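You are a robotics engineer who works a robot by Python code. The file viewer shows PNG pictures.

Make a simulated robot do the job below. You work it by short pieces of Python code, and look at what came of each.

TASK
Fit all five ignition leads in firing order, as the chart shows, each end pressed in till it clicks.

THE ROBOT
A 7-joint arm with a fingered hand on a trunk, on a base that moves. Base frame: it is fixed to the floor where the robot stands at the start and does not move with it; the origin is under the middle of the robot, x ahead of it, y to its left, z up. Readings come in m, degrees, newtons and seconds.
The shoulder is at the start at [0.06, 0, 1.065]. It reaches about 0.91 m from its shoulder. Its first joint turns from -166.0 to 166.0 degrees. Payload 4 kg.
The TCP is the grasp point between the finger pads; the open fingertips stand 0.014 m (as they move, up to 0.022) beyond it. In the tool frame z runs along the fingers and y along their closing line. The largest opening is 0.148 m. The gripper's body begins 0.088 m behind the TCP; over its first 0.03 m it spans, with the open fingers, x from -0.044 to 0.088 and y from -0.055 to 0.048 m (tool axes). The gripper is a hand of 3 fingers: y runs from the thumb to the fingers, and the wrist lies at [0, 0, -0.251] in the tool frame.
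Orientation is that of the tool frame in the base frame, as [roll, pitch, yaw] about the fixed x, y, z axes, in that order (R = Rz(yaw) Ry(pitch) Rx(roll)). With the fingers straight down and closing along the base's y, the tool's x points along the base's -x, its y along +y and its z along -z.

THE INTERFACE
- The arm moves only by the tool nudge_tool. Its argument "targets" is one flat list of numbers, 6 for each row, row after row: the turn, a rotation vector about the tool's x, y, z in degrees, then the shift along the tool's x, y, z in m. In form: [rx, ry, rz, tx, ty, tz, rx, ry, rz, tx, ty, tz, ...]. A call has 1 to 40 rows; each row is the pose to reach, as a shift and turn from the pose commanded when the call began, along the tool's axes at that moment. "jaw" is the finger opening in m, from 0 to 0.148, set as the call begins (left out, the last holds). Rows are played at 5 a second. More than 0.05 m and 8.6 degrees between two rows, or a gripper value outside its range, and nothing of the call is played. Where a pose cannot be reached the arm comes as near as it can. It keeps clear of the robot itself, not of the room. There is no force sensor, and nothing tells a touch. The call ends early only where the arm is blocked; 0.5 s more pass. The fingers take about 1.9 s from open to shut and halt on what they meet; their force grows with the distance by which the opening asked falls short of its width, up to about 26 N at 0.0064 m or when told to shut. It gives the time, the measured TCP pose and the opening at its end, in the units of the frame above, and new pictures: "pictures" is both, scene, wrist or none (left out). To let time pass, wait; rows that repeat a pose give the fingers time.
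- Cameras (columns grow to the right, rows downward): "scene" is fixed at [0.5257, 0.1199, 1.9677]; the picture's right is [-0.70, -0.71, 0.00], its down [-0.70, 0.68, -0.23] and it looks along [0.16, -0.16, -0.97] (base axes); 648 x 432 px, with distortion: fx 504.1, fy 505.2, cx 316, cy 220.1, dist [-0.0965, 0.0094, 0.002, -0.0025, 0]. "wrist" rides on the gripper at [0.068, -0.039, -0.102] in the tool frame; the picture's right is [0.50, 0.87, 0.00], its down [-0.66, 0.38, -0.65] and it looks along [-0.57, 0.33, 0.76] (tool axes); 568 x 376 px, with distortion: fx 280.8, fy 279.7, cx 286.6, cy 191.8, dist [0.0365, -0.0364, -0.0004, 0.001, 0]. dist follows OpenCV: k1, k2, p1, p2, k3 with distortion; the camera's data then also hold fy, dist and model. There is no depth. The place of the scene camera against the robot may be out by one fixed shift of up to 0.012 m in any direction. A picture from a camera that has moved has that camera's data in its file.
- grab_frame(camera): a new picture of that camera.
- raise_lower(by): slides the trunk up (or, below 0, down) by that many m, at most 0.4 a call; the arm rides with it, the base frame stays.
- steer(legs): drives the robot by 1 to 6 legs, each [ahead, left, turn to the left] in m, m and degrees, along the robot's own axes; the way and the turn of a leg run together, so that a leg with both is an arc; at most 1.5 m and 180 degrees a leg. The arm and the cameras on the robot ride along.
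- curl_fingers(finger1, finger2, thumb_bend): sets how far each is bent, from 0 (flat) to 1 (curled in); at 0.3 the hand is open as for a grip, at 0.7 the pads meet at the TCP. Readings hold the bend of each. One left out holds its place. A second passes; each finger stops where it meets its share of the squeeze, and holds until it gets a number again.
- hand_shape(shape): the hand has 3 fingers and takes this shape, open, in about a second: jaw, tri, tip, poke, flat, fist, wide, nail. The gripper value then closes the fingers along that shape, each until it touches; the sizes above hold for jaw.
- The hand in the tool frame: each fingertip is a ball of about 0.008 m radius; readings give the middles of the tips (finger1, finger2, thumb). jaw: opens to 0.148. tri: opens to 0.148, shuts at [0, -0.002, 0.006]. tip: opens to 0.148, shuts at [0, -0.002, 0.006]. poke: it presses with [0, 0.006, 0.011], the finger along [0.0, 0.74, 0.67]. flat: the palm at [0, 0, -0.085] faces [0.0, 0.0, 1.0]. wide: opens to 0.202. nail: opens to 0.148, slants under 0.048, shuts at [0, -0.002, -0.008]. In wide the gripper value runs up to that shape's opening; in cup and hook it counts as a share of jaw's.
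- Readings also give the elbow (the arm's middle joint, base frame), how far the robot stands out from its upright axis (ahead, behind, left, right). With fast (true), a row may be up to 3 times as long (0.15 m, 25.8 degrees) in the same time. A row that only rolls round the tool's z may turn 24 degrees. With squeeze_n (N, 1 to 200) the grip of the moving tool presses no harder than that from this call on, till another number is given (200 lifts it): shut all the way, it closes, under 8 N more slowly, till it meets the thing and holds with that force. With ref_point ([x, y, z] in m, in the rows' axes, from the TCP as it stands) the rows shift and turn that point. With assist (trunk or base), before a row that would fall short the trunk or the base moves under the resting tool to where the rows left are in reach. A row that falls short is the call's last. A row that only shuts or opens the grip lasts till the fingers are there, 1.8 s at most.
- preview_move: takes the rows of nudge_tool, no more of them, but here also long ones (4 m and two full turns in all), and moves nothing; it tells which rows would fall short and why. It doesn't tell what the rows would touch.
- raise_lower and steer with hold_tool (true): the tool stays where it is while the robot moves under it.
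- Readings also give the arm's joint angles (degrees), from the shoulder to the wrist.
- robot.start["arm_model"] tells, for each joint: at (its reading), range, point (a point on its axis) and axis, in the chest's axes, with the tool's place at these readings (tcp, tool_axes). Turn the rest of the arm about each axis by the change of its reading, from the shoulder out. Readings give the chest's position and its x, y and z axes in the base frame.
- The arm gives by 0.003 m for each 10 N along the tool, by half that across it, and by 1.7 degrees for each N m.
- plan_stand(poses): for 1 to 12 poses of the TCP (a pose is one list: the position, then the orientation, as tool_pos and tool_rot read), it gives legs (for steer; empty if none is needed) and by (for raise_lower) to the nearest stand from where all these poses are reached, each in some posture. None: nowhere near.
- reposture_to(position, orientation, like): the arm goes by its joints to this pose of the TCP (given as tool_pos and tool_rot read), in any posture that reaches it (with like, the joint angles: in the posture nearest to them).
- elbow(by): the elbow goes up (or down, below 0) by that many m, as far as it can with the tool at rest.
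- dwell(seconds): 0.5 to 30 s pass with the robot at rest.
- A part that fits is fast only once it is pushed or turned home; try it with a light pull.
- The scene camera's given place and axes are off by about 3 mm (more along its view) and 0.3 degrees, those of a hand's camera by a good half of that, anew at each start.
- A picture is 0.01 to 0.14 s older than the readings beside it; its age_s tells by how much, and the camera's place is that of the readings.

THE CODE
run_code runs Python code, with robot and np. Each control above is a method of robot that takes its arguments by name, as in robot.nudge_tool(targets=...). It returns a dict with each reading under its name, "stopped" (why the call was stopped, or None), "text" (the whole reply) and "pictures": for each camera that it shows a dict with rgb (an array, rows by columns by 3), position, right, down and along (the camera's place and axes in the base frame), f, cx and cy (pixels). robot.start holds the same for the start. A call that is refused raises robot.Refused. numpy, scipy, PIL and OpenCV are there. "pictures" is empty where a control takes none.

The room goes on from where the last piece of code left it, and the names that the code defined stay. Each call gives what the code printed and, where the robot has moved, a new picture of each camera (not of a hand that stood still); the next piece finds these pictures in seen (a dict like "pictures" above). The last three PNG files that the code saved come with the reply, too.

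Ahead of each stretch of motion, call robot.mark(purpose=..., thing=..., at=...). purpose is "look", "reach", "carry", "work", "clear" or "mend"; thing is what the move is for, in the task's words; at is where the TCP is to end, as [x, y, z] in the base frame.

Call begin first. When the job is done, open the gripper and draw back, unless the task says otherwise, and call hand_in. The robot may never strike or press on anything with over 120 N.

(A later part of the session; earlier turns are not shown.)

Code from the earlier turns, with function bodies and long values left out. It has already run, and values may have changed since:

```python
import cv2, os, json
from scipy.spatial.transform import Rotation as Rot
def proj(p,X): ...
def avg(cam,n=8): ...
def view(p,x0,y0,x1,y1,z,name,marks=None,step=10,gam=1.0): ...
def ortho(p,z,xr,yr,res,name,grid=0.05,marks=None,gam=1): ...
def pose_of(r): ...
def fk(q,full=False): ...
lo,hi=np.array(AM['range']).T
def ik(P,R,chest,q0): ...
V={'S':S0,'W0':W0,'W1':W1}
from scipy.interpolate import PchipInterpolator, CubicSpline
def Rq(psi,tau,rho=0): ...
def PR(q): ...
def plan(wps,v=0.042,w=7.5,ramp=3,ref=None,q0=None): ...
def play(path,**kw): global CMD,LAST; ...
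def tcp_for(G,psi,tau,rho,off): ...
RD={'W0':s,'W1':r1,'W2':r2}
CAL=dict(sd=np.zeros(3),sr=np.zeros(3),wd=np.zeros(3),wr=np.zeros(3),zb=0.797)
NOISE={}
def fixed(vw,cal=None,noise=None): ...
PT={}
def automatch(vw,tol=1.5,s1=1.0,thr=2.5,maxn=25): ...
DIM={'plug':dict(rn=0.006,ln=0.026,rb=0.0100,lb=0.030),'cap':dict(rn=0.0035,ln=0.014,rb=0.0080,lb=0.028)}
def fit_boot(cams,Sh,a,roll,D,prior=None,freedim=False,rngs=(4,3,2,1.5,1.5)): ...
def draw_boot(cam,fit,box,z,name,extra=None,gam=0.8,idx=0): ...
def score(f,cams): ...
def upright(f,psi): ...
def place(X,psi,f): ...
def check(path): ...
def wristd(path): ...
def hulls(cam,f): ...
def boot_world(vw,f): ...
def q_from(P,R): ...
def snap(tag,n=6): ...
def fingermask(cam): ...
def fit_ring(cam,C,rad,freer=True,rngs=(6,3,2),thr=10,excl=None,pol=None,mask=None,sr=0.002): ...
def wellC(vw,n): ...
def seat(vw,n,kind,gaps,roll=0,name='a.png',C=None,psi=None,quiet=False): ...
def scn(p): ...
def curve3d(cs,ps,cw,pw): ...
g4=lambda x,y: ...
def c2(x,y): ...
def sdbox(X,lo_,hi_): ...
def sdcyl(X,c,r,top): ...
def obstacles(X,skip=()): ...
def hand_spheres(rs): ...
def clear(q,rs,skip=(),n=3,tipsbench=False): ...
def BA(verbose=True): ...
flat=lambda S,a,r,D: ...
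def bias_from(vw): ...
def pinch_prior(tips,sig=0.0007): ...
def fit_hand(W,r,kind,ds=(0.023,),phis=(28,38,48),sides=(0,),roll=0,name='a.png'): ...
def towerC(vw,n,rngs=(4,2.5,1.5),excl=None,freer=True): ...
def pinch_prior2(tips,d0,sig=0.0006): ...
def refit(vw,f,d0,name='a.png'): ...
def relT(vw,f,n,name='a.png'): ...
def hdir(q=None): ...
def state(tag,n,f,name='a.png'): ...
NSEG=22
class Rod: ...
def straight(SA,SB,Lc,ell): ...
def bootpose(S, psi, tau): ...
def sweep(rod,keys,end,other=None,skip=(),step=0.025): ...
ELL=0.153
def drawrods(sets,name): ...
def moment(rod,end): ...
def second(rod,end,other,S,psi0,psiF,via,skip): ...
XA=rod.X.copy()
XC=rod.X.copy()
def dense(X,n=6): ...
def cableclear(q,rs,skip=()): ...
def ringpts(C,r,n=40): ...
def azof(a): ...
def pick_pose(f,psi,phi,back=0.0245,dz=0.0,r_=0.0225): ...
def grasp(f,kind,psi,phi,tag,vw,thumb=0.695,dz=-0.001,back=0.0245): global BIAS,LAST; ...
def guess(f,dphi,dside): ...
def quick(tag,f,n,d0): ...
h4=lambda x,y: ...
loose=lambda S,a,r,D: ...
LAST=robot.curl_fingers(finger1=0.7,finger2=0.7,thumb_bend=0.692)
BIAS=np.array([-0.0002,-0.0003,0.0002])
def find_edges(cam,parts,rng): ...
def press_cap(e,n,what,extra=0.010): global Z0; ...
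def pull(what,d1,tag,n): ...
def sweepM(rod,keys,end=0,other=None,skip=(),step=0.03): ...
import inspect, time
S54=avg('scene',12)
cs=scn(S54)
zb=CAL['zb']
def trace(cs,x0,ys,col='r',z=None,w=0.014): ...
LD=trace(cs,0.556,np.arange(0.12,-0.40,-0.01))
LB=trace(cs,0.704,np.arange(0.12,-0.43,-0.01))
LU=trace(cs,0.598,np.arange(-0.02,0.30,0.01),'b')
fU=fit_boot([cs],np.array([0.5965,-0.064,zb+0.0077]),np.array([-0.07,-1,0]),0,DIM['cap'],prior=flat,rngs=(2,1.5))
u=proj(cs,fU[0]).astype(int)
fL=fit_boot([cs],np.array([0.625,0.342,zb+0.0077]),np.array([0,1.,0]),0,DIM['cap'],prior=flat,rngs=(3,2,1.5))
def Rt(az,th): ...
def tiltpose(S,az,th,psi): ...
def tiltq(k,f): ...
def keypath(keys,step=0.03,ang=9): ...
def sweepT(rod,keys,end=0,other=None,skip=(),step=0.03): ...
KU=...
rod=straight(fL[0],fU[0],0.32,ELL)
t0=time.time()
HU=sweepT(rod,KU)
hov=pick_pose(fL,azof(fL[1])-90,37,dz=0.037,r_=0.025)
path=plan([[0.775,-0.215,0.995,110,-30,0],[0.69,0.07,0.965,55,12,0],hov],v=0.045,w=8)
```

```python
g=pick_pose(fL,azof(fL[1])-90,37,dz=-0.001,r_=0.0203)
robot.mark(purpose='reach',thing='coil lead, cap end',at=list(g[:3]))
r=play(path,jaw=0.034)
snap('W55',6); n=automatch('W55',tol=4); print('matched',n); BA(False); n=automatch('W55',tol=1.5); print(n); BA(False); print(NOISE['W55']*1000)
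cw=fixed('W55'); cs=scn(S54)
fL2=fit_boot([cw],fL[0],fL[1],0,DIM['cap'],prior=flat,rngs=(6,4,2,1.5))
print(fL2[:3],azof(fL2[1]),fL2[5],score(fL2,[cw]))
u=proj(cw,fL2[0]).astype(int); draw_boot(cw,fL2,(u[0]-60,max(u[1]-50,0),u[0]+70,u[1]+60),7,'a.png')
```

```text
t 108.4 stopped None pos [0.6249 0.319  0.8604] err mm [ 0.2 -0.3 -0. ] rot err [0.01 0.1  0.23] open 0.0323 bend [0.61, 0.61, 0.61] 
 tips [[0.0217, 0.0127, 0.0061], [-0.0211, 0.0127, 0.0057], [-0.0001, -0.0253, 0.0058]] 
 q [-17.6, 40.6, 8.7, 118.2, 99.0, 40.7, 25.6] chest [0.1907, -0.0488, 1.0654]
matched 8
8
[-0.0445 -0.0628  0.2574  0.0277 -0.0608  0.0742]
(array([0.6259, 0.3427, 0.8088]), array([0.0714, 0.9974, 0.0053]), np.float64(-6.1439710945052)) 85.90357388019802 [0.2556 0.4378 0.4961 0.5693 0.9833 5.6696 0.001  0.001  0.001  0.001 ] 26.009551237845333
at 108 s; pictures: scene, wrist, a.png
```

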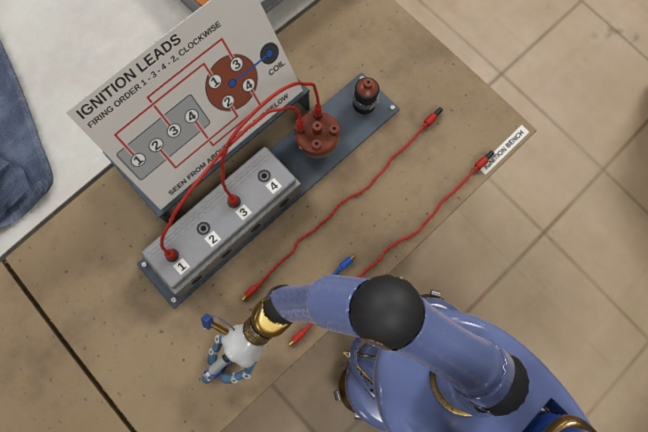

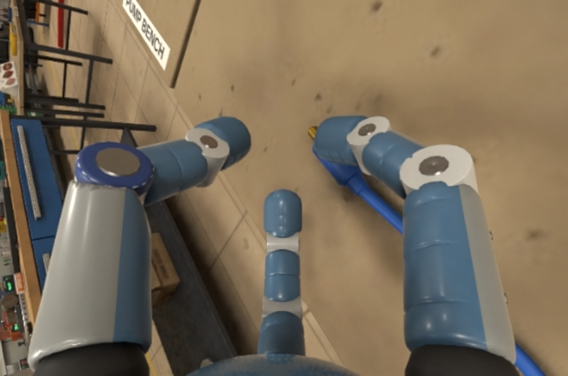

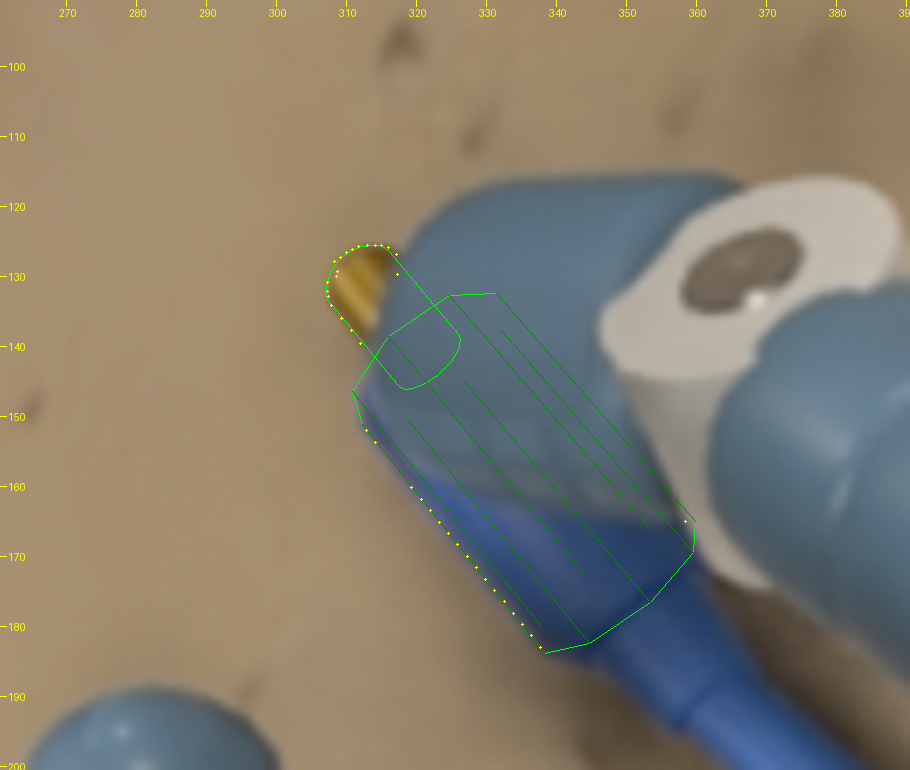

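```python
S55=avg('scene',12); V['S55']=S55
fL3=(np.array([0.6259,0.3422,0.8089]),np.array([0.069,0.9976,0]),0,DIM['cap'])
f56=grasp(fL3,'cap',azof(fL3[1])-90,36,'W56','W55',back=0.024)
```

```text
t 109.6 stopped None pos [0.624  0.3186 0.8191] err mm [-1.2 -0.5 -1.3] rot err [-0.21 -0.09  0.06] open 0.0246 bend [0.64, 0.64, 0.63] 
 tips [[0.0169, 0.0086, 0.0055], [-0.017, 0.0103, 0.0066], [0.0005, -0.0208, 0.0065]] 
 q [-17.3, 47.3, 8.7, 117.0, 104.7, 42.1, 17.2] chest [0.1906, -0.0486, 1.0654]
t 110.5 stopped None pos [0.6242 0.3184 0.8193] err mm [-1.  -0.7 -1.1] rot err [-0.21 -0.09  0.06] open 0.0076 bend [0.65, 0.65, 0.69] 
 tips [[0.014, 0.007, 0.0082], [-0.0134, 0.0067, 0.0081], [-0.0007, -0.0102, 0.0064]] 
 q [-17.2, 47.3, 8.7, 117.0, 104.7, 42.1, 17.2] chest [0.1905, -0.0487, 1.0654]
score 38.5 shoulder [ 0.0012 -0.0062  0.027 ] axis [ 0.0291 -0.616   0.7872] phi 38.0 side 1.7 roll -1.8 pinch->shoulder 22.9 off [0.3 1.  0.8] sd [0.48 0.2  0.99 0.27 0.36]
at 111 s; pictures: scene, wrist, a.png
```

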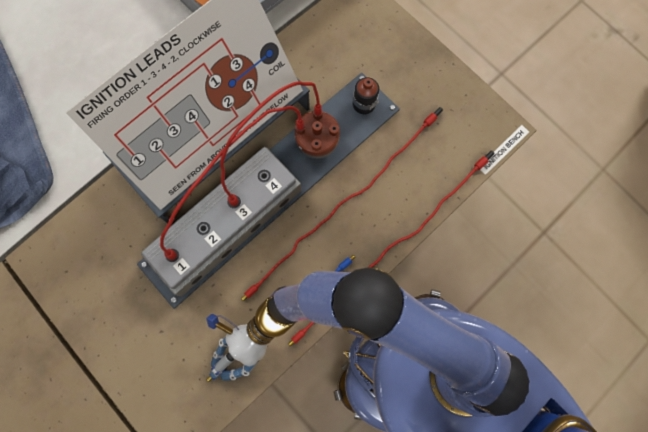

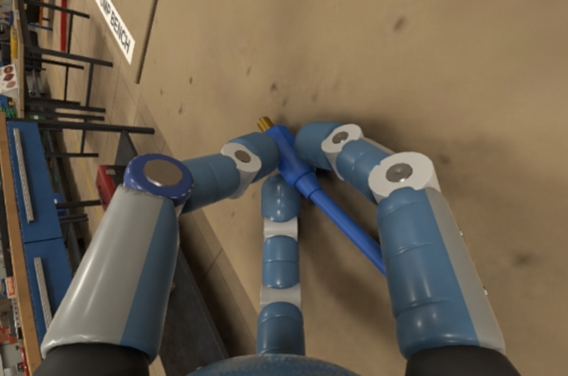

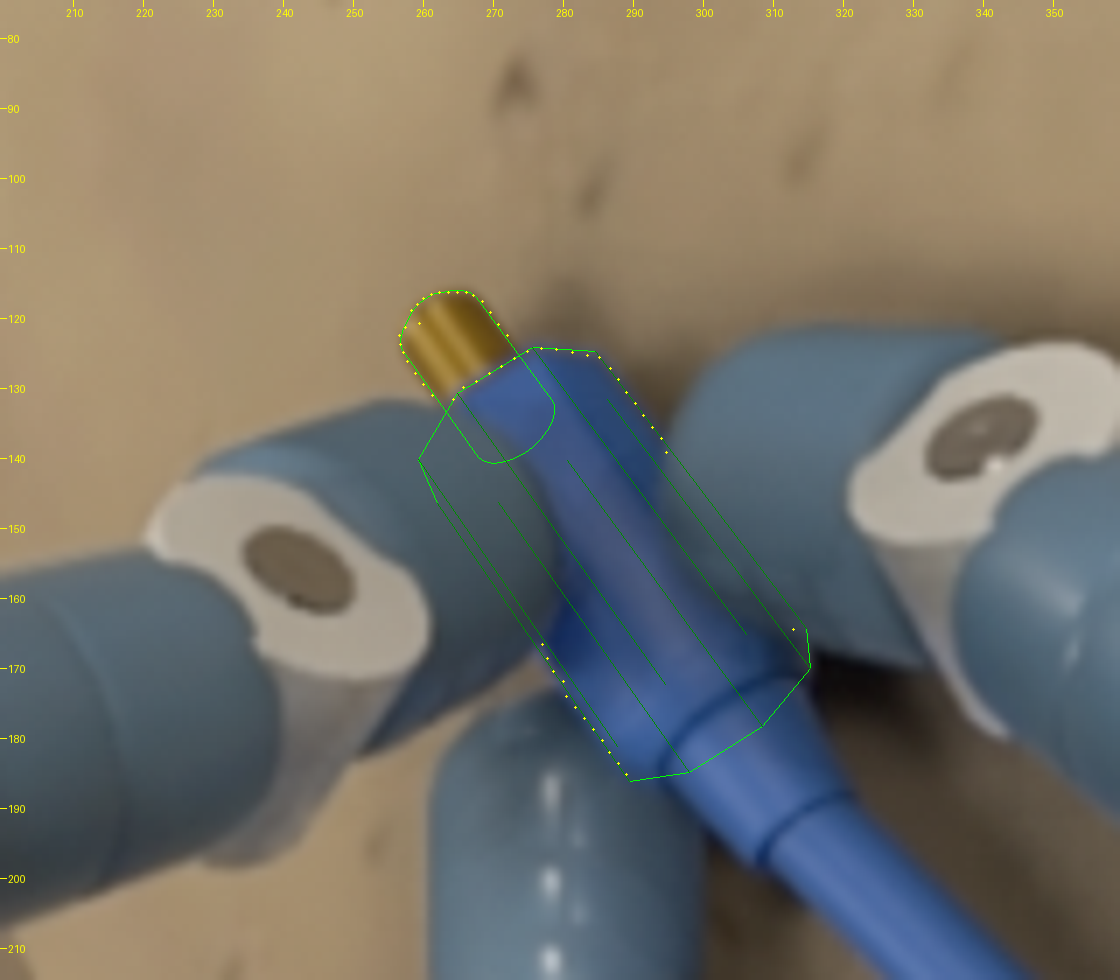

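```python
S0w=pose_of(LAST)[0]+pose_of(LAST)[1]@f56[0]; print(S0w)
KU=[[*S0w,-94,90,-4],[0.627,0.336,0.856,-94,83,2],[0.635,0.285,0.935,-96,56,26],[0.66,0.19,1.005,-102,30,52],[0.74,-0.03,1.03,-116,16,70],[0.812,-0.172,1.005,-132,10,77],[0.84,-0.206,0.972,-145,7,78]]
W=[tiltq(k,f56) for k in KU[1:]]; print(np.round(W,3))
path=plan(W,v=0.04,w=7.5,ramp=3,ref=f56[0])
check(path); print(wristd(path)); rs=(0.0155,0.0155,0.010)
print(sorted([clear(q,rs,n=1)[0] for q in path[2:]])[:4],sorted([cableclear(q,rs)[0] for q in path])[:3])
fd=guess(f56,5,13)
for ps in (70,78,85,92):
    for dz in (0.003,-0.0124,-0.018):
        q=place(PT['tc']+[0,0,dz],ps,fd); print(ps,dz,np.round(q,3),clear(q,rs,skip=('tc',)),cableclear(q,rs)[:1], clear(q,(0.0225,)*3,skip=('tc',),n=1))
```

```text
[0.6272 0.3437 0.8084]
[[  0.625   0.312   0.87   -1.604  44.748  -5.748]
 [  0.628   0.27    0.957  14.7    12.837 -25.016]
 [  0.649   0.184   1.029  49.064 -24.039 -25.089]
 [  0.727  -0.033   1.053  70.188 -39.748 -14.244]
 [  0.799  -0.173   1.028  77.23  -42.911  -7.075]
 [  0.827  -0.206   0.996  78.075 -42.821  -3.453]]
25 every row is in reach
[0.404 0.399 0.396 0.394 0.391 0.388 0.389 0.4   0.408 0.412 0.408 0.397 0.376 0.361 0.352 0.348 0.348 0.352 0.36  0.371 0.385 0.404 0.425 0.437
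 0.442]
[(47.9, 'boot t1', 'f10'), (58.0, 'boot t1', 'f10'), (74.7, 'bench', 'th0'), (79.4, 'boot t1', 'f10')] [(31.0, 'C', 'f20'), (38.6, 'A', 'f10'), (50.1, 'A', 'f10')]
70 0.003 [  0.842  -0.201   0.963  70.    -43.045  14.666] [(12.6, 'boot t1', 'f10'), (23.6, 'boot t3', 'f20'), (32.3, 't2', 'th0')] [(10.1, 'A', 'f10')] [(7.5, 'boot t1', 'f10')]
70 -0.0124 [  0.842  -0.201   0.948  70.    -43.045  14.666] [(8.1, 'boot t1', 'f10'), (17.5, 't2', 'th0'), (19.0, 'boot t3', 'f20')] [(10.0, 'A', 'f10')] [(3.2, 'boot t1', 'f10')]
70 -0.018 [  0.842  -0.201   0.942  70.    -43.045  14.666] [(6.5, 'boot t1', 'f10'), (12.3, 't2', 'th0'), (18.0, 'boot t3', 'f20')] [(10.2, 'A', 'f10')] [(2.1, 'boot t1', 'f10')]
78 0.003 [  0.841  -0.202   0.963  78.    -43.045  14.666] [(14.9, 'boot t1', 'f10'), (21.9, 'boot t3', 'f20'), (33.6, 't2', 'th0')] [(13.9, 'A', 'f10')] [(9.8, 'boot t1', 'f10')]
78 -0.0124 [  0.841  -0.202   0.948  78.    -43.045  14.666] [(10.5, 'boot t1', 'f10'), (17.2, 'boot t3', 'f20'), (19.4, 't2', 'th0')] [(13.6, 'A', 'f10')] [(5.6, 'boot t1', 'f10')]
78 -0.018 [  0.841  -0.202   0.942  78.    -43.045  14.666] [(9.7, 'boot t1', 'f10'), (14.5, 't2', 'th0'), (16.1, 'boot t3', 'f20')] [(14.0, 'A', 'f10')] [(5.3, 'boot t1', 'f10')]
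85 0.003 [  0.841  -0.204   0.963  85.    -43.045  14.666] [(16.6, 'boot t1', 'f10'), (20.4, 'boot t3', 'f20'), (33.8, 't4', 'th0')] [(16.8, 'A', 'f10')] [(12.0, 'boot t1', 'f10')]
85 -0.0124 [  0.841  -0.204   0.948  85.    -43.045  14.666] [(12.7, 'boot t1', 'f10'), (15.6, 'boot t3', 'f20'), (19.8, 't4', 'th0')] [(16.5, 'A', 'f10')] [(7.9, 'boot t1', 'f10')]
85 -0.018 [  0.841  -0.204   0.942  85.    -43.045  14.666] [(12.2, 'boot t1', 'f10'), (14.4, 'boot t3', 'f20'), (15.2, 't4', 'th0')] [(17.3, 'A', 'f10')] [(7.4, 't4', 'th0')]
92 0.003 [  0.841  -0.205   0.963  92.    -43.045  14.666] [(18.3, 'boot t1', 'f10'), (18.9, 'boot t3', 'f20'), (32.8, 't4', 'th0')] [(16.2, 'C', 'f20')] [(14.3, 'boot t1', 'f10')]
92 -0.0124 [  0.841  -0.205   0.948  92.    -43.045  14.666] [(14.1, 'boot t3', 'f20'), (14.4, 'boot t1', 'f10'), (18.3, 't4', 'th0')] [(16.5, 'C', 'f20')] [(9.8, 't4', 'th0')]
92 -0.018 [  0.841  -0.205   0.942  92.    -43.045  14.666] [(12.8, 'boot t3', 'f20'), (13.3, 't4', 'th0'), (14.4, 'boot t1', 'f10')] [(16.8, 'C', 'f20')] [(5.2, 't4', 'th0')]
at 111 s; pictures: scene, wrist
```

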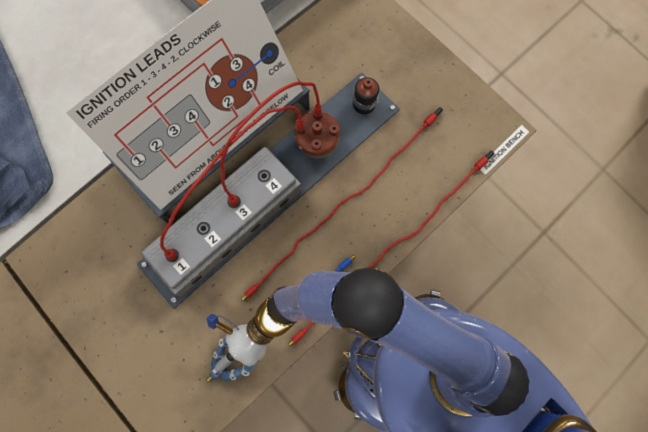

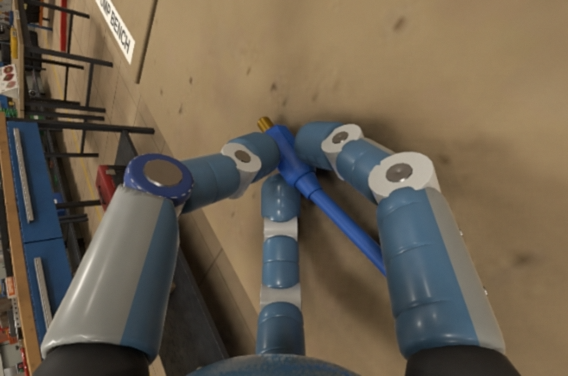

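```python
KU[-2][5]=79; KU[-1][5]=81
W=[tiltq(k,f56) for k in KU[1:]]
path=plan(W,v=0.04,w=7.5,ramp=3,ref=f56[0])
robot.mark(purpose='carry',thing='coil lead, cap end',at=list(place(PT['tc']+[0,0,0.003],81,f56)[:3]))
r=play(path)
snap('W57',2); f57=fit_hand(V['W57'],LAST,'cap',ds=(0.022,),phis=(36,44,52),sides=(2,10,18),name='a.png')
print(boot_world('W57',f57))
```

```text
t 116.1 stopped None pos [ 0.8274 -0.2073  0.9951] err mm [ 0.6 -0.6 -0.4] rot err [-0.1  -0.    0.23] open 0.0047 bend [0.67, 0.67, 0.69] 
 tips [[0.011, 0.0059, 0.0072], [-0.0097, 0.0067, 0.0067], [-0.0007, -0.0102, 0.0064]] 
 q [-111.7, -39.9, -113.9, 108.6, -79.8, 23.9, 55.4] chest [0.1905, -0.0489, 1.0652]
score 12.6 shoulder [ 0.0063 -0.0119  0.0177] axis [ 0.2471 -0.8544  0.4572] phi 61.8 side 14.3 roll -5.4 pinch->shoulder 21.8 off [0.3 0.5 0.8] sd [0.82 0.62 1.51 1.5  1.34]
(array([ 0.8288, -0.1956,  0.9651]), array([-0.2631,  0.3401, -0.9029]))
at 116 s; pictures: scene, wrist, a.png
```

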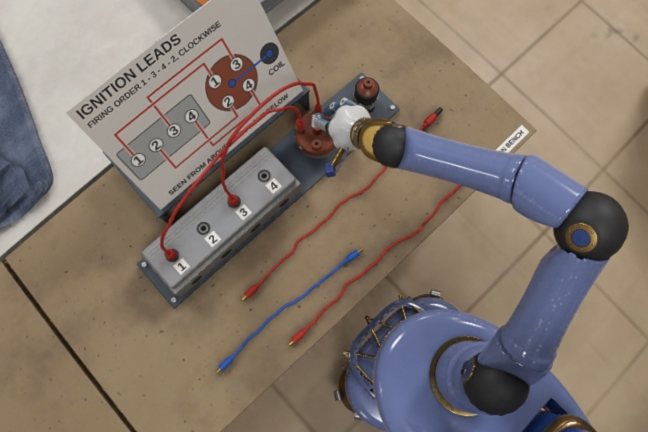

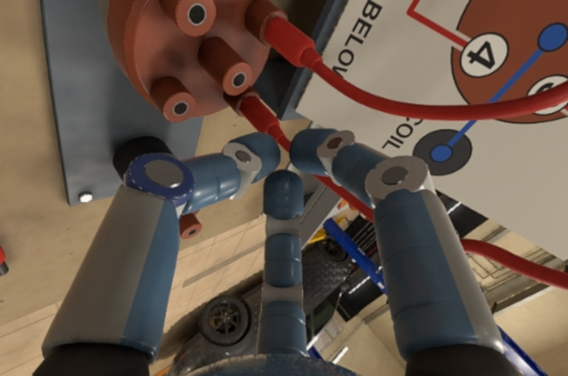

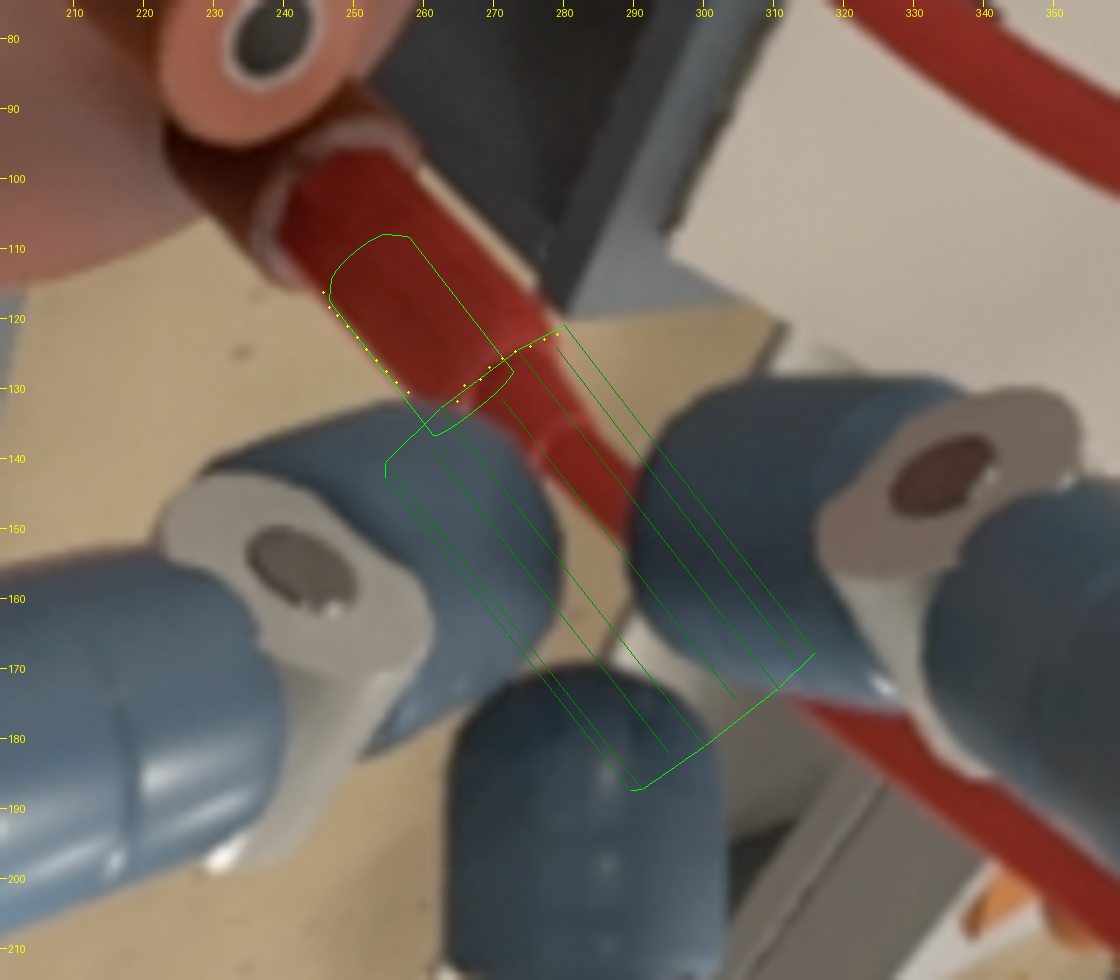

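```python
S57=avg('scene',12); V['S57']=S57; cs=scn(S57)
print(LAST['elbow'],LAST['joint angles'],LAST["joints allow a turn about the tool's z of"],LAST['stands out'])
ortho(cs,zb+0.0055,(0.50,0.76),(-0.14,0.40),0.0004,'a.png',grid=0.02)
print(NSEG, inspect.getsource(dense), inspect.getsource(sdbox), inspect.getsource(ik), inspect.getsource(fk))
print(lo,hi)
view(S55,170,280,300,400,8,'b.png')
view(S57,290,80,440,200,7,'c.png')
```

```text
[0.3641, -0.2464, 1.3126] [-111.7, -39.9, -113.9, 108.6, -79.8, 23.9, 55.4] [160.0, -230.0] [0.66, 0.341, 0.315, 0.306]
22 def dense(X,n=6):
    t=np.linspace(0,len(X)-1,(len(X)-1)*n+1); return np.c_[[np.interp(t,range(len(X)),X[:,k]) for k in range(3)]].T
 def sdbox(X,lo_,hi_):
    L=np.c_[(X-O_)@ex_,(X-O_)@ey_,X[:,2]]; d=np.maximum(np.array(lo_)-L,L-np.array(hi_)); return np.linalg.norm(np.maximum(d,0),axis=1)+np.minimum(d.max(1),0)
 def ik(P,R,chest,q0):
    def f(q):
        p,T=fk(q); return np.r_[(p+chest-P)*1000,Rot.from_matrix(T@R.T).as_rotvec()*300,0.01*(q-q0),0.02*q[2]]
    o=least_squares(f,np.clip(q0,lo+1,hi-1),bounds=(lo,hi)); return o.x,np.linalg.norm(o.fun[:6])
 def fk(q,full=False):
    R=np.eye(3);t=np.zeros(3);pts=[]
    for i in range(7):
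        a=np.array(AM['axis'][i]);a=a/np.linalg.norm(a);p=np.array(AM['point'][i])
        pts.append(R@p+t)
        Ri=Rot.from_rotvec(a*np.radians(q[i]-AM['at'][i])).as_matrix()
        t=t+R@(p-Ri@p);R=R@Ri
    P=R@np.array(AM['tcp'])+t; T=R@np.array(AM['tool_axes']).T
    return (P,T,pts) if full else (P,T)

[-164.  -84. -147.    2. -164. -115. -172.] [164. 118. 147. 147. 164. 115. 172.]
at 116 s; pictures: a.png, b.png, c.png
```

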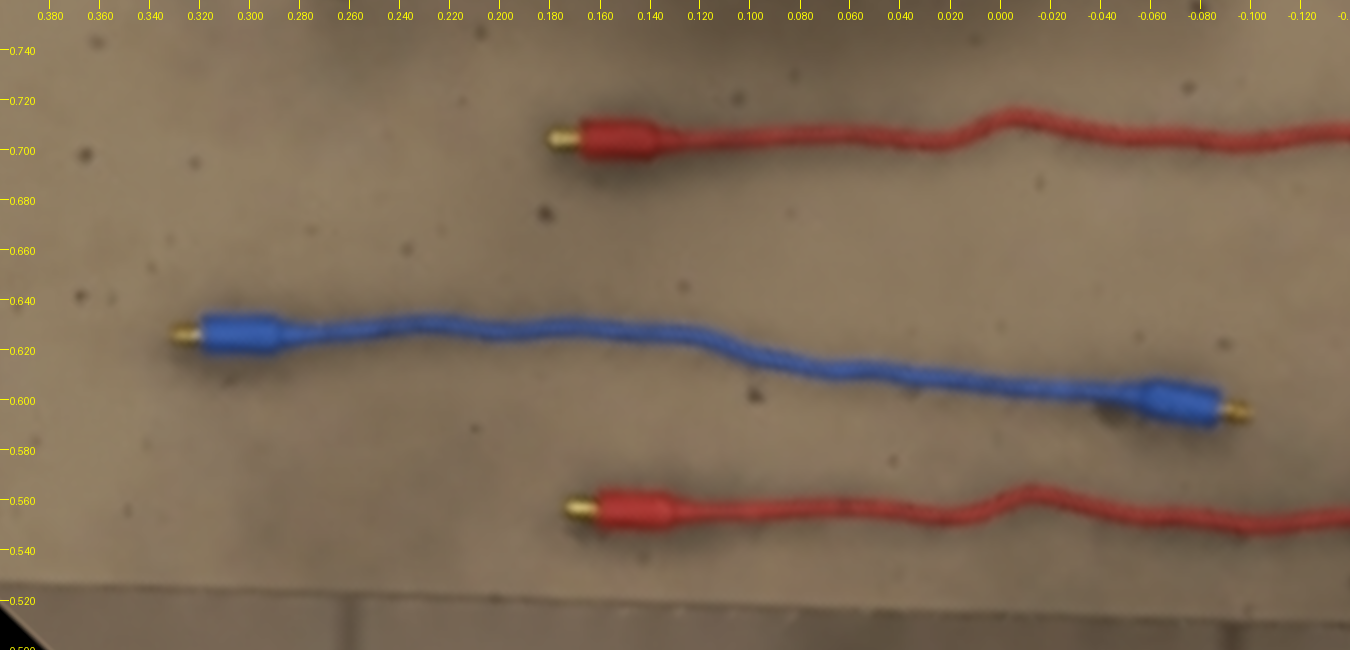

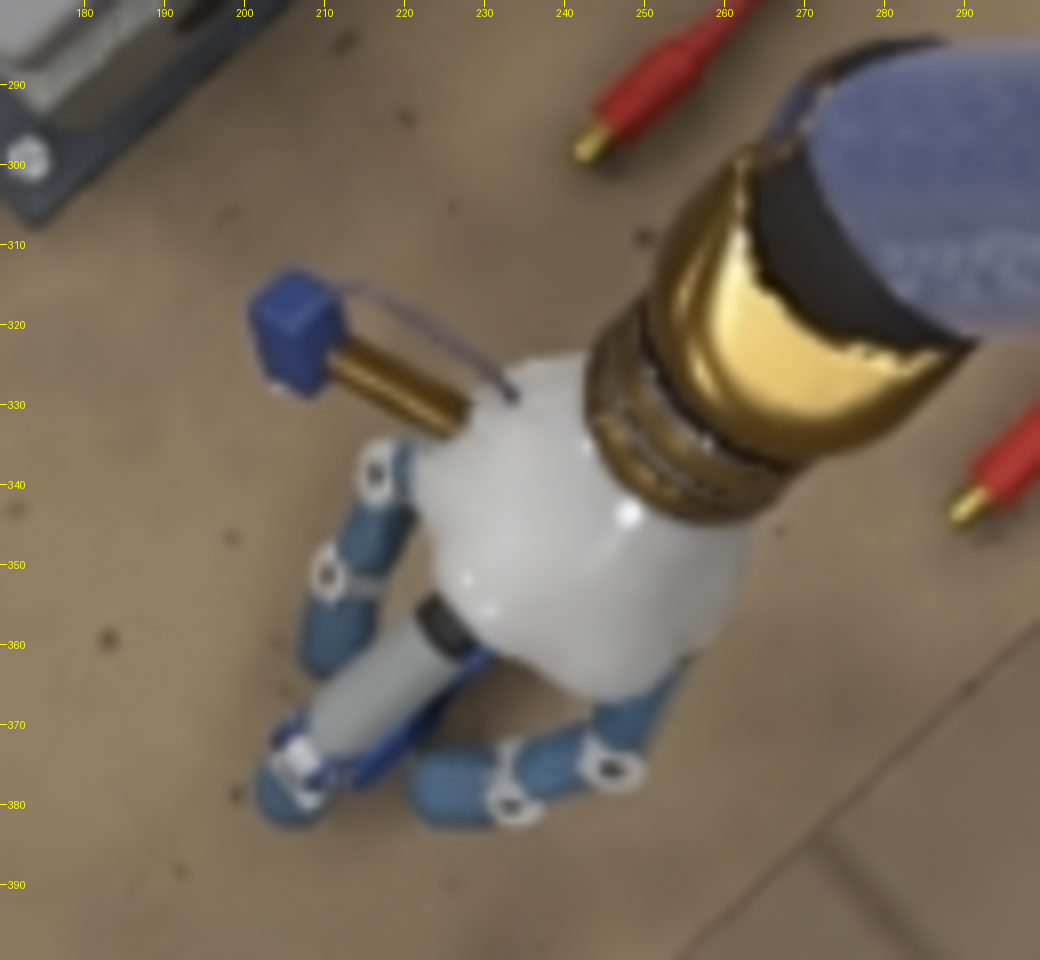

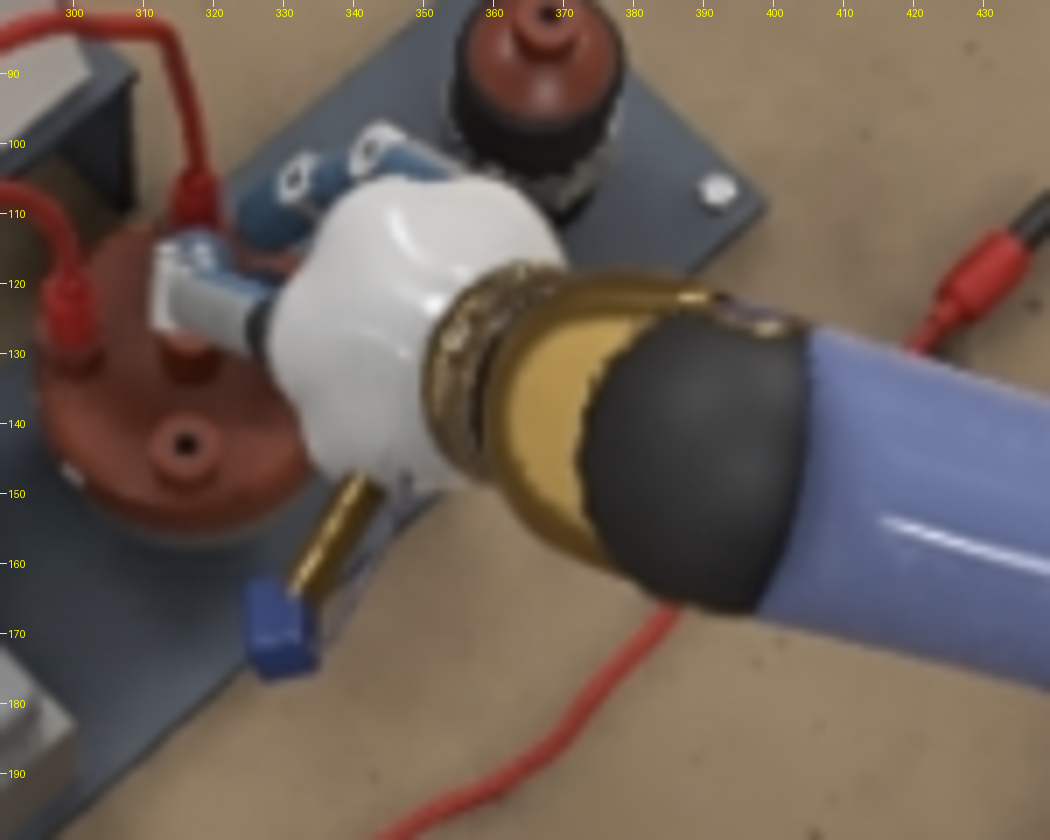

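```python
from scipy.optimize import minimize
def hand_caps(rs=(0.0155,0.0155,0.010)):
    C=[]
    for nm,az,r_ in zip(('f1','f2','th'),(30,150,-90),rs):
        e=np.array([np.cos(np.radians(az)),np.sin(np.radians(az)),0]); Z=np.array([0,0,1.])
        J=[(np.interp(r_,[0.008,0.0256,0.082],[0.025,0.039,0.077]),-0.012,0.0100),(np.interp(r_,[0.008,0.0256,0.082],[0.047,0.054,0.064]),-0.042,0.0115),(0.035,-0.085,0.012),(0.030,-0.115,0.016)]
        for k,(a,b) in enumerate(zip(J[:-1],J[1:])): C.append((e*a[0]+Z*a[1],e*b[0]+Z*b[1],(a[2]+b[2])/2,nm+str(k+1)))
    C.append((np.array([0,0,-0.14]),np.array([0,0,-0.26]),0.036,'neck'))
    C.append((np.array([0.03,-0.018,-0.115]),np.array([0.074,-0.043,-0.110]),0.008,'camarm')); C.append((np.array([0.074,-0.043,-0.104]),np.array([0.074,-0.043,-0.115]),0.016,'cam'))
    return C
RPALM=0.043
def hand_sdf(Y,C):
    A=np.array([c[0] for c in C]);B=np.array([c[1] for c in C]);r=np.array([c[2] for c in C]); d=B-A
    t=np.clip(((Y[:,None]-A)*d).sum(2)/(d*d).sum(1),0,1); v=Y[:,None]-A-t[...,None]*d; n=np.linalg.norm(v,axis=2)+1e-12
    D=n-r; N=v/n[...,None]
    # palm: rounded cylinder
    rr=np.hypot(Y[:,0],Y[:,1])+1e-12; a=np.maximum(rr-(RPALM-0.008),0); zc=Y[:,2]+0.11; b=np.maximum(abs(zc)-0.017,0); m=np.hypot(a,b)+1e-12
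    Np=np.c_[Y[:,0]/rr*a/m,Y[:,1]/rr*a/m,np.sign(zc)*b/m]
    return np.c_[D,m-0.008]-0.0035,np.concatenate([N,Np[:,None]],1)
class RodH(Rod):
    def env(s,X):
        D=[X[:,2]-0.8012,sdbox(X,(-0.068,-0.378,0),(0.068,0.335,0.807)),sdbox(X,(-0.056,-0.05,0),(0.056,0.312,0.8975)),sdcyl(X,PT['tc'],0.052,0.893),sdcyl(X,PT['co'],0.026,0.897),sdcyl(X,PT['co'],0.0107,0.924)]
        return np.min(D,0)-0.0035
    def solveH(s,q,M,d0,phi0,kside=0.226,kth=0.12,mu_h=0.0,visc=0.02,rs=(0.0155,0.0155,0.010)):
        P,R=PR(q); X0=s.X.copy(); EI=s.ell**3; kc=60.; Nf=kc*np.maximum(0,-s.env(X0))*s.mu; Nf[:2]=0; C=hand_caps(rs); n_=len(X0)
        tt=np.arange(1,12,1/3.); i0=tt.astype(int); w=tt-i0; Wm=np.zeros((len(tt),n_)); Wm[range(len(tt)),i0]=1-w; Wm[range(len(tt)),i0+1]=w
        Y0=getattr(s,'Yh',None); Nh=getattr(s,'Nh',None); Mw=P+R@M
        def grip(z):
            a=z[:3]-z[3:]; a=a/np.linalg.norm(a); p=z[:3]+(z[3:]-z[:3])*d0/0.042; b=R.T@a; ph=np.arctan2(-b[1],b[2])
            return 0.5*200*((p-Mw)**2).sum()+kside*(1/np.sqrt(max(1-b[0]**2,1e-3))-1)+0.5*kth*max(0,ph-np.radians(phi0))**2
        def E(x):
            X=x.reshape(-1,3)*0.01; e=np.diff(X,axis=0); n=np.linalg.norm(e,axis=1); T=e/n[:,None]; G=np.zeros_like(X)
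            ks=150.; en=0.5*ks*((n-s.l)**2).sum(); ge=ks*(n-s.l)[:,None]*T
            c=(T[:-1]*T[1:]).sum(1); en+=(EI/s.vor*2*(1-c)/(1+c)).sum(); dc=-EI/s.vor*4/(1+c)**2
            ge[:-1]+=dc[:,None]*(T[1:]-c[:,None]*T[:-1])/n[:-1,None]; ge[1:]+=dc[:,None]*(T[:-1]-c[:,None]*T[1:])/n[1:,None]
            G[1:]+=ge;G[:-1]-=ge; en+=(s.m*X[:,2]).sum(); G[:,2]+=s.m
            Xs=np.vstack([X,X+[1e-5,0,0],X+[0,1e-5,0],X+[0,0,1e-5]]); d=s.env(Xs).reshape(4,-1); p=np.maximum(0,-d[0]); p[:2]=0
            en+=0.5*kc*(p**2).sum(); G-=(kc*p)[:,None]*((d[1:]-d[0])/1e-5).T
            dx=X-X0; qq=np.sqrt((dx**2).sum(1)+0.001**2); en+=(Nf*qq).sum(); G+=(Nf/qq)[:,None]*dx
            en+=0.5*visc*(s.m[:,None]*dx**2).sum()*20; G+=visc*20*s.m[:,None]*dx
            Y=(Wm@X-P)@R; D,N=hand_sdf(Y,C); p=np.maximum(0,-D); en+=0.5*200*(p**2).sum(); gy=-(200*p[...,None]*N).sum(1)
            if mu_h and Y0 is not None:
                dy=Y-Y0; qq=np.sqrt((dy**2).sum(1)+0.0005**2); en+=(mu_h*Nh*qq).sum(); gy+=(mu_h*Nh/qq)[:,None]*dy
            G+=Wm.T@(gy@R.T)
            z=X[:2].ravel(); g0=grip(z); en+=g0; G[:2]+=np.array([(grip(z+1e-7*k)-grip(z-1e-7*k))/2e-7 for k in np.eye(6)]).reshape(2,3)
            return en*100,G.ravel()
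        Xi=X0.copy(); Xi[:6]+=(Mw-(X0[0]+(X0[1]-X0[0])*d0/0.042))*np.linspace(1,0,6)[:,None]
        o=minimize(E,Xi.ravel()*100,jac=True,method='L-BFGS-B',options=dict(maxiter=700,maxcor=40,ftol=1e-12,gtol=2e-5))
        X=o.x.reshape(-1,3)*0.01; s.X=X; e=np.diff(X,axis=0); s.T=e/np.linalg.norm(e,axis=1)[:,None]
        Y=(Wm@X-P)@R; D,N=hand_sdf(Y,C); s.Yh=Y; s.Nh=200*np.maximum(0,-D).sum(1); names=[c[3] for c in C]+['palm']
        b=R.T@-s.T[0]; ph=np.degrees(np.arctan2(-b[1],b[2])); sd=np.degrees(np.arcsin(b[0])); u=s.T[0]; tl=X[-1]-X[0]
        return dict(phi=ph,side=sd,tilt=np.degrees(np.arccos(u[2])),taz=azof(u),caz=azof(tl),tail=X[-1],touch=[names[j] for j in np.where((D<0).any(0))[0]],thumb=kth*max(0,np.radians(ph-phi0))/EI)
def simH(S,SB,Lc,path,M,d0,phi0,**k):
    r_=straight(S,SB,Lc,k.pop('ell',ELL)); rod=RodH(Lc,r_.ell,r_.X); H=[]
    for i,q in enumerate(path):
        o=rod.solveH(q,M,d0,phi0,**k); H.append(rod.X.copy())
        print(i,np.round(q[:3],3),np.round(q[3:]),'phi %.0f side %.0f tilt %.0f az %.0f | cable az %.0f thumb %.0f'%(o['phi'],o['side'],o['tilt'],o['taz'],o['caz'],o['thumb']),np.round(o['tail'],3),o['touch'])
    return rod,H
M0=np.array([0,0.0068,0.0081]); t0=time.time()
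rod,H=simH(S0w,fU[0],0.32,path,M0,0.023,38); print(time.time()-t0)
```

```text
0 [0.625 0.318 0.833] [-4. 52. -1.] phi 42 side 0 tilt 94 az -94 | cable az -94 thumb 2 [ 0.601 -0.06   0.804] []
1 [0.625 0.315 0.856] [-3. 48. -4.] phi 46 side 1 tilt 94 az -93 | cable az -94 thumb 5 [ 0.601 -0.06   0.804] []
2 [0.624 0.31  0.882] [-1. 42. -8.] phi 50 side 1 tilt 92 az -92 | cable az -94 thumb 7 [ 0.601 -0.06   0.803] []
3 [0.624 0.303 0.901] [  2.  36. -12.] phi 52 side 2 tilt 88 az -91 | cable az -94 thumb 8 [ 0.6   -0.06   0.802] []
4 [0.625 0.296 0.917] [  5.  30. -17.] phi 53 side 3 tilt 84 az -90 | cable az -94 thumb 9 [ 0.6   -0.061  0.802] []
5 [0.625 0.287 0.932] [  8.  24. -21.] phi 53 side 4 tilt 79 az -90 | cable az -95 thumb 9 [ 0.6   -0.062  0.802] []
6 [0.627 0.276 0.948] [ 12.  17. -25.] phi 54 side 5 tilt 75 az -91 | cable az -95 thumb 9 [ 0.6   -0.062  0.802] []
7 [0.629 0.264 0.966] [ 17.   9. -25.] phi 55 side 6 tilt 70 az -90 | cable az -96 thumb 10 [ 0.6   -0.063  0.802] []
8 [0.632 0.252 0.982] [ 24.   1. -25.] phi 56 side 7 tilt 65 az -88 | cable az -96 thumb 11 [ 0.6   -0.063  0.802] []
9 [0.635 0.239 0.996] [ 30.  -6. -25.] phi 57 side 9 tilt 61 az -87 | cable az -97 thumb 11 [ 0.601 -0.063  0.802] []
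10 [0.639 0.224 1.009] [ 37. -13. -25.] phi 57 side 11 tilt 56 az -87 | cable az -98 thumb 11 [ 0.601 -0.063  0.803] []
11 [0.644 0.204 1.021] [ 44. -20. -25.] phi 56 side 13 tilt 52 az -89 | cable az -100 thumb 10 [ 0.601 -0.063  0.803] []
12 [0.652 0.172 1.032] [ 51. -26. -25.] phi 52 side 14 tilt 47 az -93 | cable az -103 thumb 8 [ 0.602 -0.064  0.804] []
13 [0.663 0.135 1.039] [ 56. -30. -24.] phi 49 side 16 tilt 44 az -96 | cable az -106 thumb 7 [ 0.608 -0.081  0.804] []
14 [0.676 0.098 1.044] [ 60. -33. -22.] phi 49 side 16 tilt 41 az -97 | cable az -103 thumb 6 [ 0.632 -0.126  0.81 ] []
15 [0.69  0.061 1.048] [ 63. -35. -20.] phi 46 side 16 tilt 38 az -99 | cable az -101 thumb 5 [ 0.654 -0.174  0.828] []
16 [0.704 0.024 1.051] [ 66. -37. -17.] phi 42 side 17 tilt 35 az -107 | cable az -108 thumb 2 [ 0.639 -0.21   0.84 ] []
17 [ 0.718 -0.013  1.053] [ 69. -39. -15.] phi -128 side 4 tilt 163 az 120 | cable az -150 thumb 0 [ 0.536 -0.136  0.8  ] []
18 [ 0.734 -0.049  1.053] [ 71. -40. -13.] phi -126 side 3 tilt 163 az 125 | cable az -160 thumb 0 [ 0.535 -0.136  0.8  ] []
19 [ 0.75  -0.085  1.05 ] [ 74. -41. -12.] phi -124 side 2 tilt 163 az 131 | cable az -169 thumb 0 [ 0.535 -0.136  0.8  ] []
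20 [ 0.767 -0.12   1.044] [ 76. -42. -10.] phi -121 side 2 tilt 162 az 140 | cable az -178 thumb 0 [ 0.534 -0.136  0.8  ] []
21 [ 0.786 -0.154  1.035] [ 78. -43.  -8.] phi -116 side 1 tilt 158 az 151 | cable az 175 thumb 0 [ 0.534 -0.136  0.8  ] []
22 [ 0.807 -0.185  1.021] [ 80. -43.  -6.] phi -110 side 1 tilt 153 az 160 | cable az 169 thumb 0 [ 0.534 -0.136  0.8  ] []
23 [ 0.82  -0.2    1.005] [ 81. -43.  -4.] phi -106 side 0 tilt 149 az 164 | cable az 167 thumb 0 [ 0.534 -0.136  0.8  ] []
24 [ 0.827 -0.207  0.996] [ 81. -43.  -3.] phi -104 side -0 tilt 147 az 166 | cable az 167 thumb 0 [ 0.534 -0.136  0.801] []
39.95292043685913
at 116 s; pictures: none, as the robot has not moved
```

```python
src=inspect.getsource(RodH.solveH)
src=src.replace("Xi=X0.copy(); Xi[:6]+=(Mw-(X0[0]+(X0[1]-X0[0])*d0/0.042))*np.linspace(1,0,6)[:,None]",
"Xi=X0.copy()\n        if getattr(s,'PRl',None) is not None: Pl,Rl=s.PRl; wv=np.clip(np.linspace(2.0,-1.2,n_),0,1)[:,None]; Xi=X0*(1-wv)+wv*((X0-Pl)@Rl@R.T+P)\n        s.PRl=(P,R); bd=np.interp(np.arange(n_),[0,8,14,n_],[0.4,0.6,2,5])[:,None]*np.ones(3); xi=Xi.ravel()*100")
src=src.replace("o=minimize(E,Xi.ravel()*100,jac=True,method='L-BFGS-B',options=dict(maxiter=700,maxcor=40,ftol=1e-12,gtol=2e-5))",
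"for it in range(nsub):\n            o=minimize(E,xi,jac=True,method='L-BFGS-B',bounds=np.c_[xi-bd.ravel(),xi+bd.ravel()],options=dict(maxiter=350,maxcor=30,ftol=1e-11,gtol=3e-5)); hit=(abs(o.x-xi)>0.97*bd.ravel()).any(); xi=o.x\n            if not hit: break")
src=src.replace("rs=(0.0155,0.0155,0.010)):","rs=(0.0155,0.0155,0.010),nsub=6):")
import textwrap; exec(textwrap.dedent(src)); RodH.solveH=solveH
import os; print(os.cpu_count())
cs=scn(S57)
fL=fit_boot([cs],np.array([0.626,0.319,zb+0.0077]),np.array([0,1.,0]),0,DIM['cap'],prior=flat,rngs=(3,2,1.5)); fU=fit_boot([cs],np.array([0.596,-0.088,zb+0.0077]),np.array([-0.12,-1.,0]),0,DIM['cap'],prior=flat,rngs=(3,2,1.5))
print(fL[0],azof(fL[1]),fU[0],azof(fU[1]))
def fnom(phi,d0,side=0):
    a=np.array([np.sin(np.radians(side)),-np.sin(np.radians(phi))*np.cos(np.radians(side)),np.cos(np.radians(phi))*np.cos(np.radians(side))]); return (M0+a*d0,a,0,DIM['cap'])
def pinq(G,psi,tau,rho): return tcp_for(G,psi,tau,rho,M0)
d0=0.018; G0=fL[0]-fL[1]*d0
fn=fnom(38,d0)
def tq(G,az,th,psi,phi=38):
    R=Rt(az,th)@Rq(psi,-phi,0); return q_from(np.array(G)-R@M0,R)
q0=pinq(G0,0,52,0)
W=[tq(G0+[0,-0.003,0.035],-92,90,10),tq([0.632,0.28,0.89],-94,76,50),tq([0.645,0.23,0.94],-96,50,88),tq([0.68,0.13,0.98],-104,22,104),tq([0.76,-0.05,1.0],-110,0,106,30),tq([0.85,-0.204,0.975],70,8,106,24)]
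print(np.round(W,2)); pB=plan(W,v=0.04,w=8.3,ramp=2,ref=M0,q0=q0); t0=time.time()
rod,H=simH(fL[0],fU[0],0.32,np.r_[[q0],pB],M0,d0,38); print(time.time()-t0)
```

```text
2
[0.6263 0.317  0.8089] 89.62722966755041 [ 0.5966 -0.0863  0.8089] -99.09182547339653
[[  0.62   0.29   0.85  -2.    52.   -12.  ]
 [  0.62   0.28   0.9   14.42  29.01 -51.72]
 [  0.63   0.23   0.94  90.21 -42.75 -49.83]
 [  0.67   0.13   0.98 105.83 -48.74 -19.31]
 [  0.75  -0.05   1.   106.   -30.     0.  ]
 [  0.84  -0.21   0.98 106.27 -19.28   6.46]]
0 [0.626 0.297 0.819] [ 0. 52.  0.] phi 40 side 0 tilt 92 az -90 | cable az -91 thumb 1 [ 0.617 -0.087  0.804] []
1 [0.625 0.296 0.832] [-1. 52. -4.] phi 43 side 0 tilt 95 az -91 | cable az -91 thumb 3 [ 0.617 -0.087  0.804] []
2 [0.624 0.294 0.854] [ -2.  52. -12.] phi 45 side 1 tilt 97 az -91 | cable az -91 thumb 4 [ 0.617 -0.087  0.804] []
3 [0.623 0.292 0.865] [ -1.  51. -20.] phi 46 side 2 tilt 97 az -91 | cable az -91 thumb 5 [ 0.617 -0.087  0.804] []
4 [0.622 0.29  0.872] [  0.  49. -28.] phi 46 side 3 tilt 96 az -90 | cable az -91 thumb 5 [ 0.617 -0.087  0.803] []
5 [0.622 0.289 0.878] [  2.  46. -36.] phi 47 side 4 tilt 94 az -89 | cable az -92 thumb 5 [ 0.617 -0.087  0.803] []
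6 [0.622 0.286 0.883] [  5.  41. -43.] phi 47 side 5 tilt 92 az -90 | cable az -92 thumb 5 [ 0.617 -0.088  0.803] []
7 [0.623 0.283 0.89 ] [ 10.  35. -50.] phi 47 side 6 tilt 89 az -90 | cable az -92 thumb 5 [ 0.617 -0.088  0.802] []
8 [0.625 0.277 0.902] [ 20.  23. -52.] phi 47 side 7 tilt 83 az -90 | cable az -92 thumb 5 [ 0.617 -0.088  0.802] []
9 [0.626 0.271 0.91 ] [ 32.  10. -52.] phi 47 side 8 tilt 77 az -90 | cable az -93 thumb 5 [ 0.617 -0.089  0.802] []
10 [0.627 0.266 0.916] [ 44.  -2. -51.] phi 46 side 9 tilt 71 az -90 | cable az -93 thumb 5 [ 0.617 -0.089  0.802] []
11 [0.628 0.259 0.921] [ 57. -14. -51.] phi 44 side 10 tilt 67 az -91 | cable az -93 thumb 4 [ 0.617 -0.09   0.802] []
12 [0.629 0.252 0.926] [ 69. -26. -51.] phi 42 side 11 tilt 63 az -93 | cable az -94 thumb 2 [ 0.617 -0.09   0.802] []
13 [0.631 0.241 0.933] [ 82. -37. -50.] phi 39 side 11 tilt 62 az -96 | cable az -94 thumb 1 [ 0.617 -0.091  0.802] []
14 [0.637 0.22  0.946] [ 93. -44. -48.] phi 24 side 10 tilt 62 az -109 | cable az -96 thumb 0 [ 0.617 -0.092  0.802] ['f22']
15 [0.644 0.198 0.957] [ 99. -46. -41.] phi 25 side 10 tilt 55 az -107 | cable az -98 thumb 0 [ 0.616 -0.093  0.802] ['f22']
16 [0.651 0.177 0.966] [102. -47. -34.] phi 26 side 11 tilt 49 az -107 | cable az -100 thumb 0 [ 0.616 -0.094  0.802] ['f22']
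17 [0.66  0.154 0.973] [105. -48. -26.] phi 27 side 11 tilt 42 az -107 | cable az -103 thumb 0 [ 0.616 -0.095  0.803] ['f22']
18 [0.672 0.122 0.981] [106. -49. -18.] phi 28 side 11 tilt 36 az -110 | cable az -107 thumb 0 [ 0.616 -0.098  0.804] ['f22']
19 [0.686 0.086 0.988] [106. -46. -13.] phi 30 side 12 tilt 30 az -108 | cable az -108 thumb 0 [ 0.626 -0.13   0.808] ['f22']
20 [0.702 0.05  0.994] [106. -42.  -9.] phi 32 side 14 tilt 24 az -98 | cable az -91 thumb 0 [ 0.71  -0.204  0.834] ['f22']
21 [0.718 0.014 0.999] [106. -38.  -5.] phi 37 side 17 tilt 22 az -77 | cable az -78 thumb 0 [ 0.781 -0.228  0.827] ['f22']
22 [ 0.734 -0.021  1.002] [106. -33.  -2.] phi 41 side 17 tilt 20 az -53 | cable az -74 thumb 2 [ 0.81  -0.263  0.835] []
23 [ 0.752 -0.056  1.004] [106. -30.   0.] phi 53 side 14 tilt 27 az -16 | cable az -44 thumb 9 [ 0.934 -0.229  0.826] []
24 [ 0.771 -0.09   1.002] [106. -27.   2.] phi 67 side 9 tilt 41 az 5 | cable az -13 thumb 17 [ 1.037 -0.15   0.804] []
25 [ 0.79  -0.124  0.999] [106. -24.   4.] phi 69 side 1 tilt 45 az 18 | cable az 5 thumb 18 [ 1.067 -0.099  0.804] []
26 [ 0.81  -0.158  0.993] [106. -22.   5.] phi 67 side -1 tilt 45 az 23 | cable az 14 thumb 17 [ 1.078 -0.091  0.803] []
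27 [ 0.831 -0.19   0.985] [106. -20.   6.] phi 65 side -2 tilt 46 az 26 | cable az 22 thumb 16 [ 1.089 -0.086  0.803] []
28 [ 0.841 -0.206  0.98 ] [106. -19.   6.] phi 64 side -3 tilt 46 az 27 | cable az 26 thumb 15 [ 1.092 -0.084  0.803] []
56.196730613708496
at 116 s; pictures: none, as the robot has not moved
```

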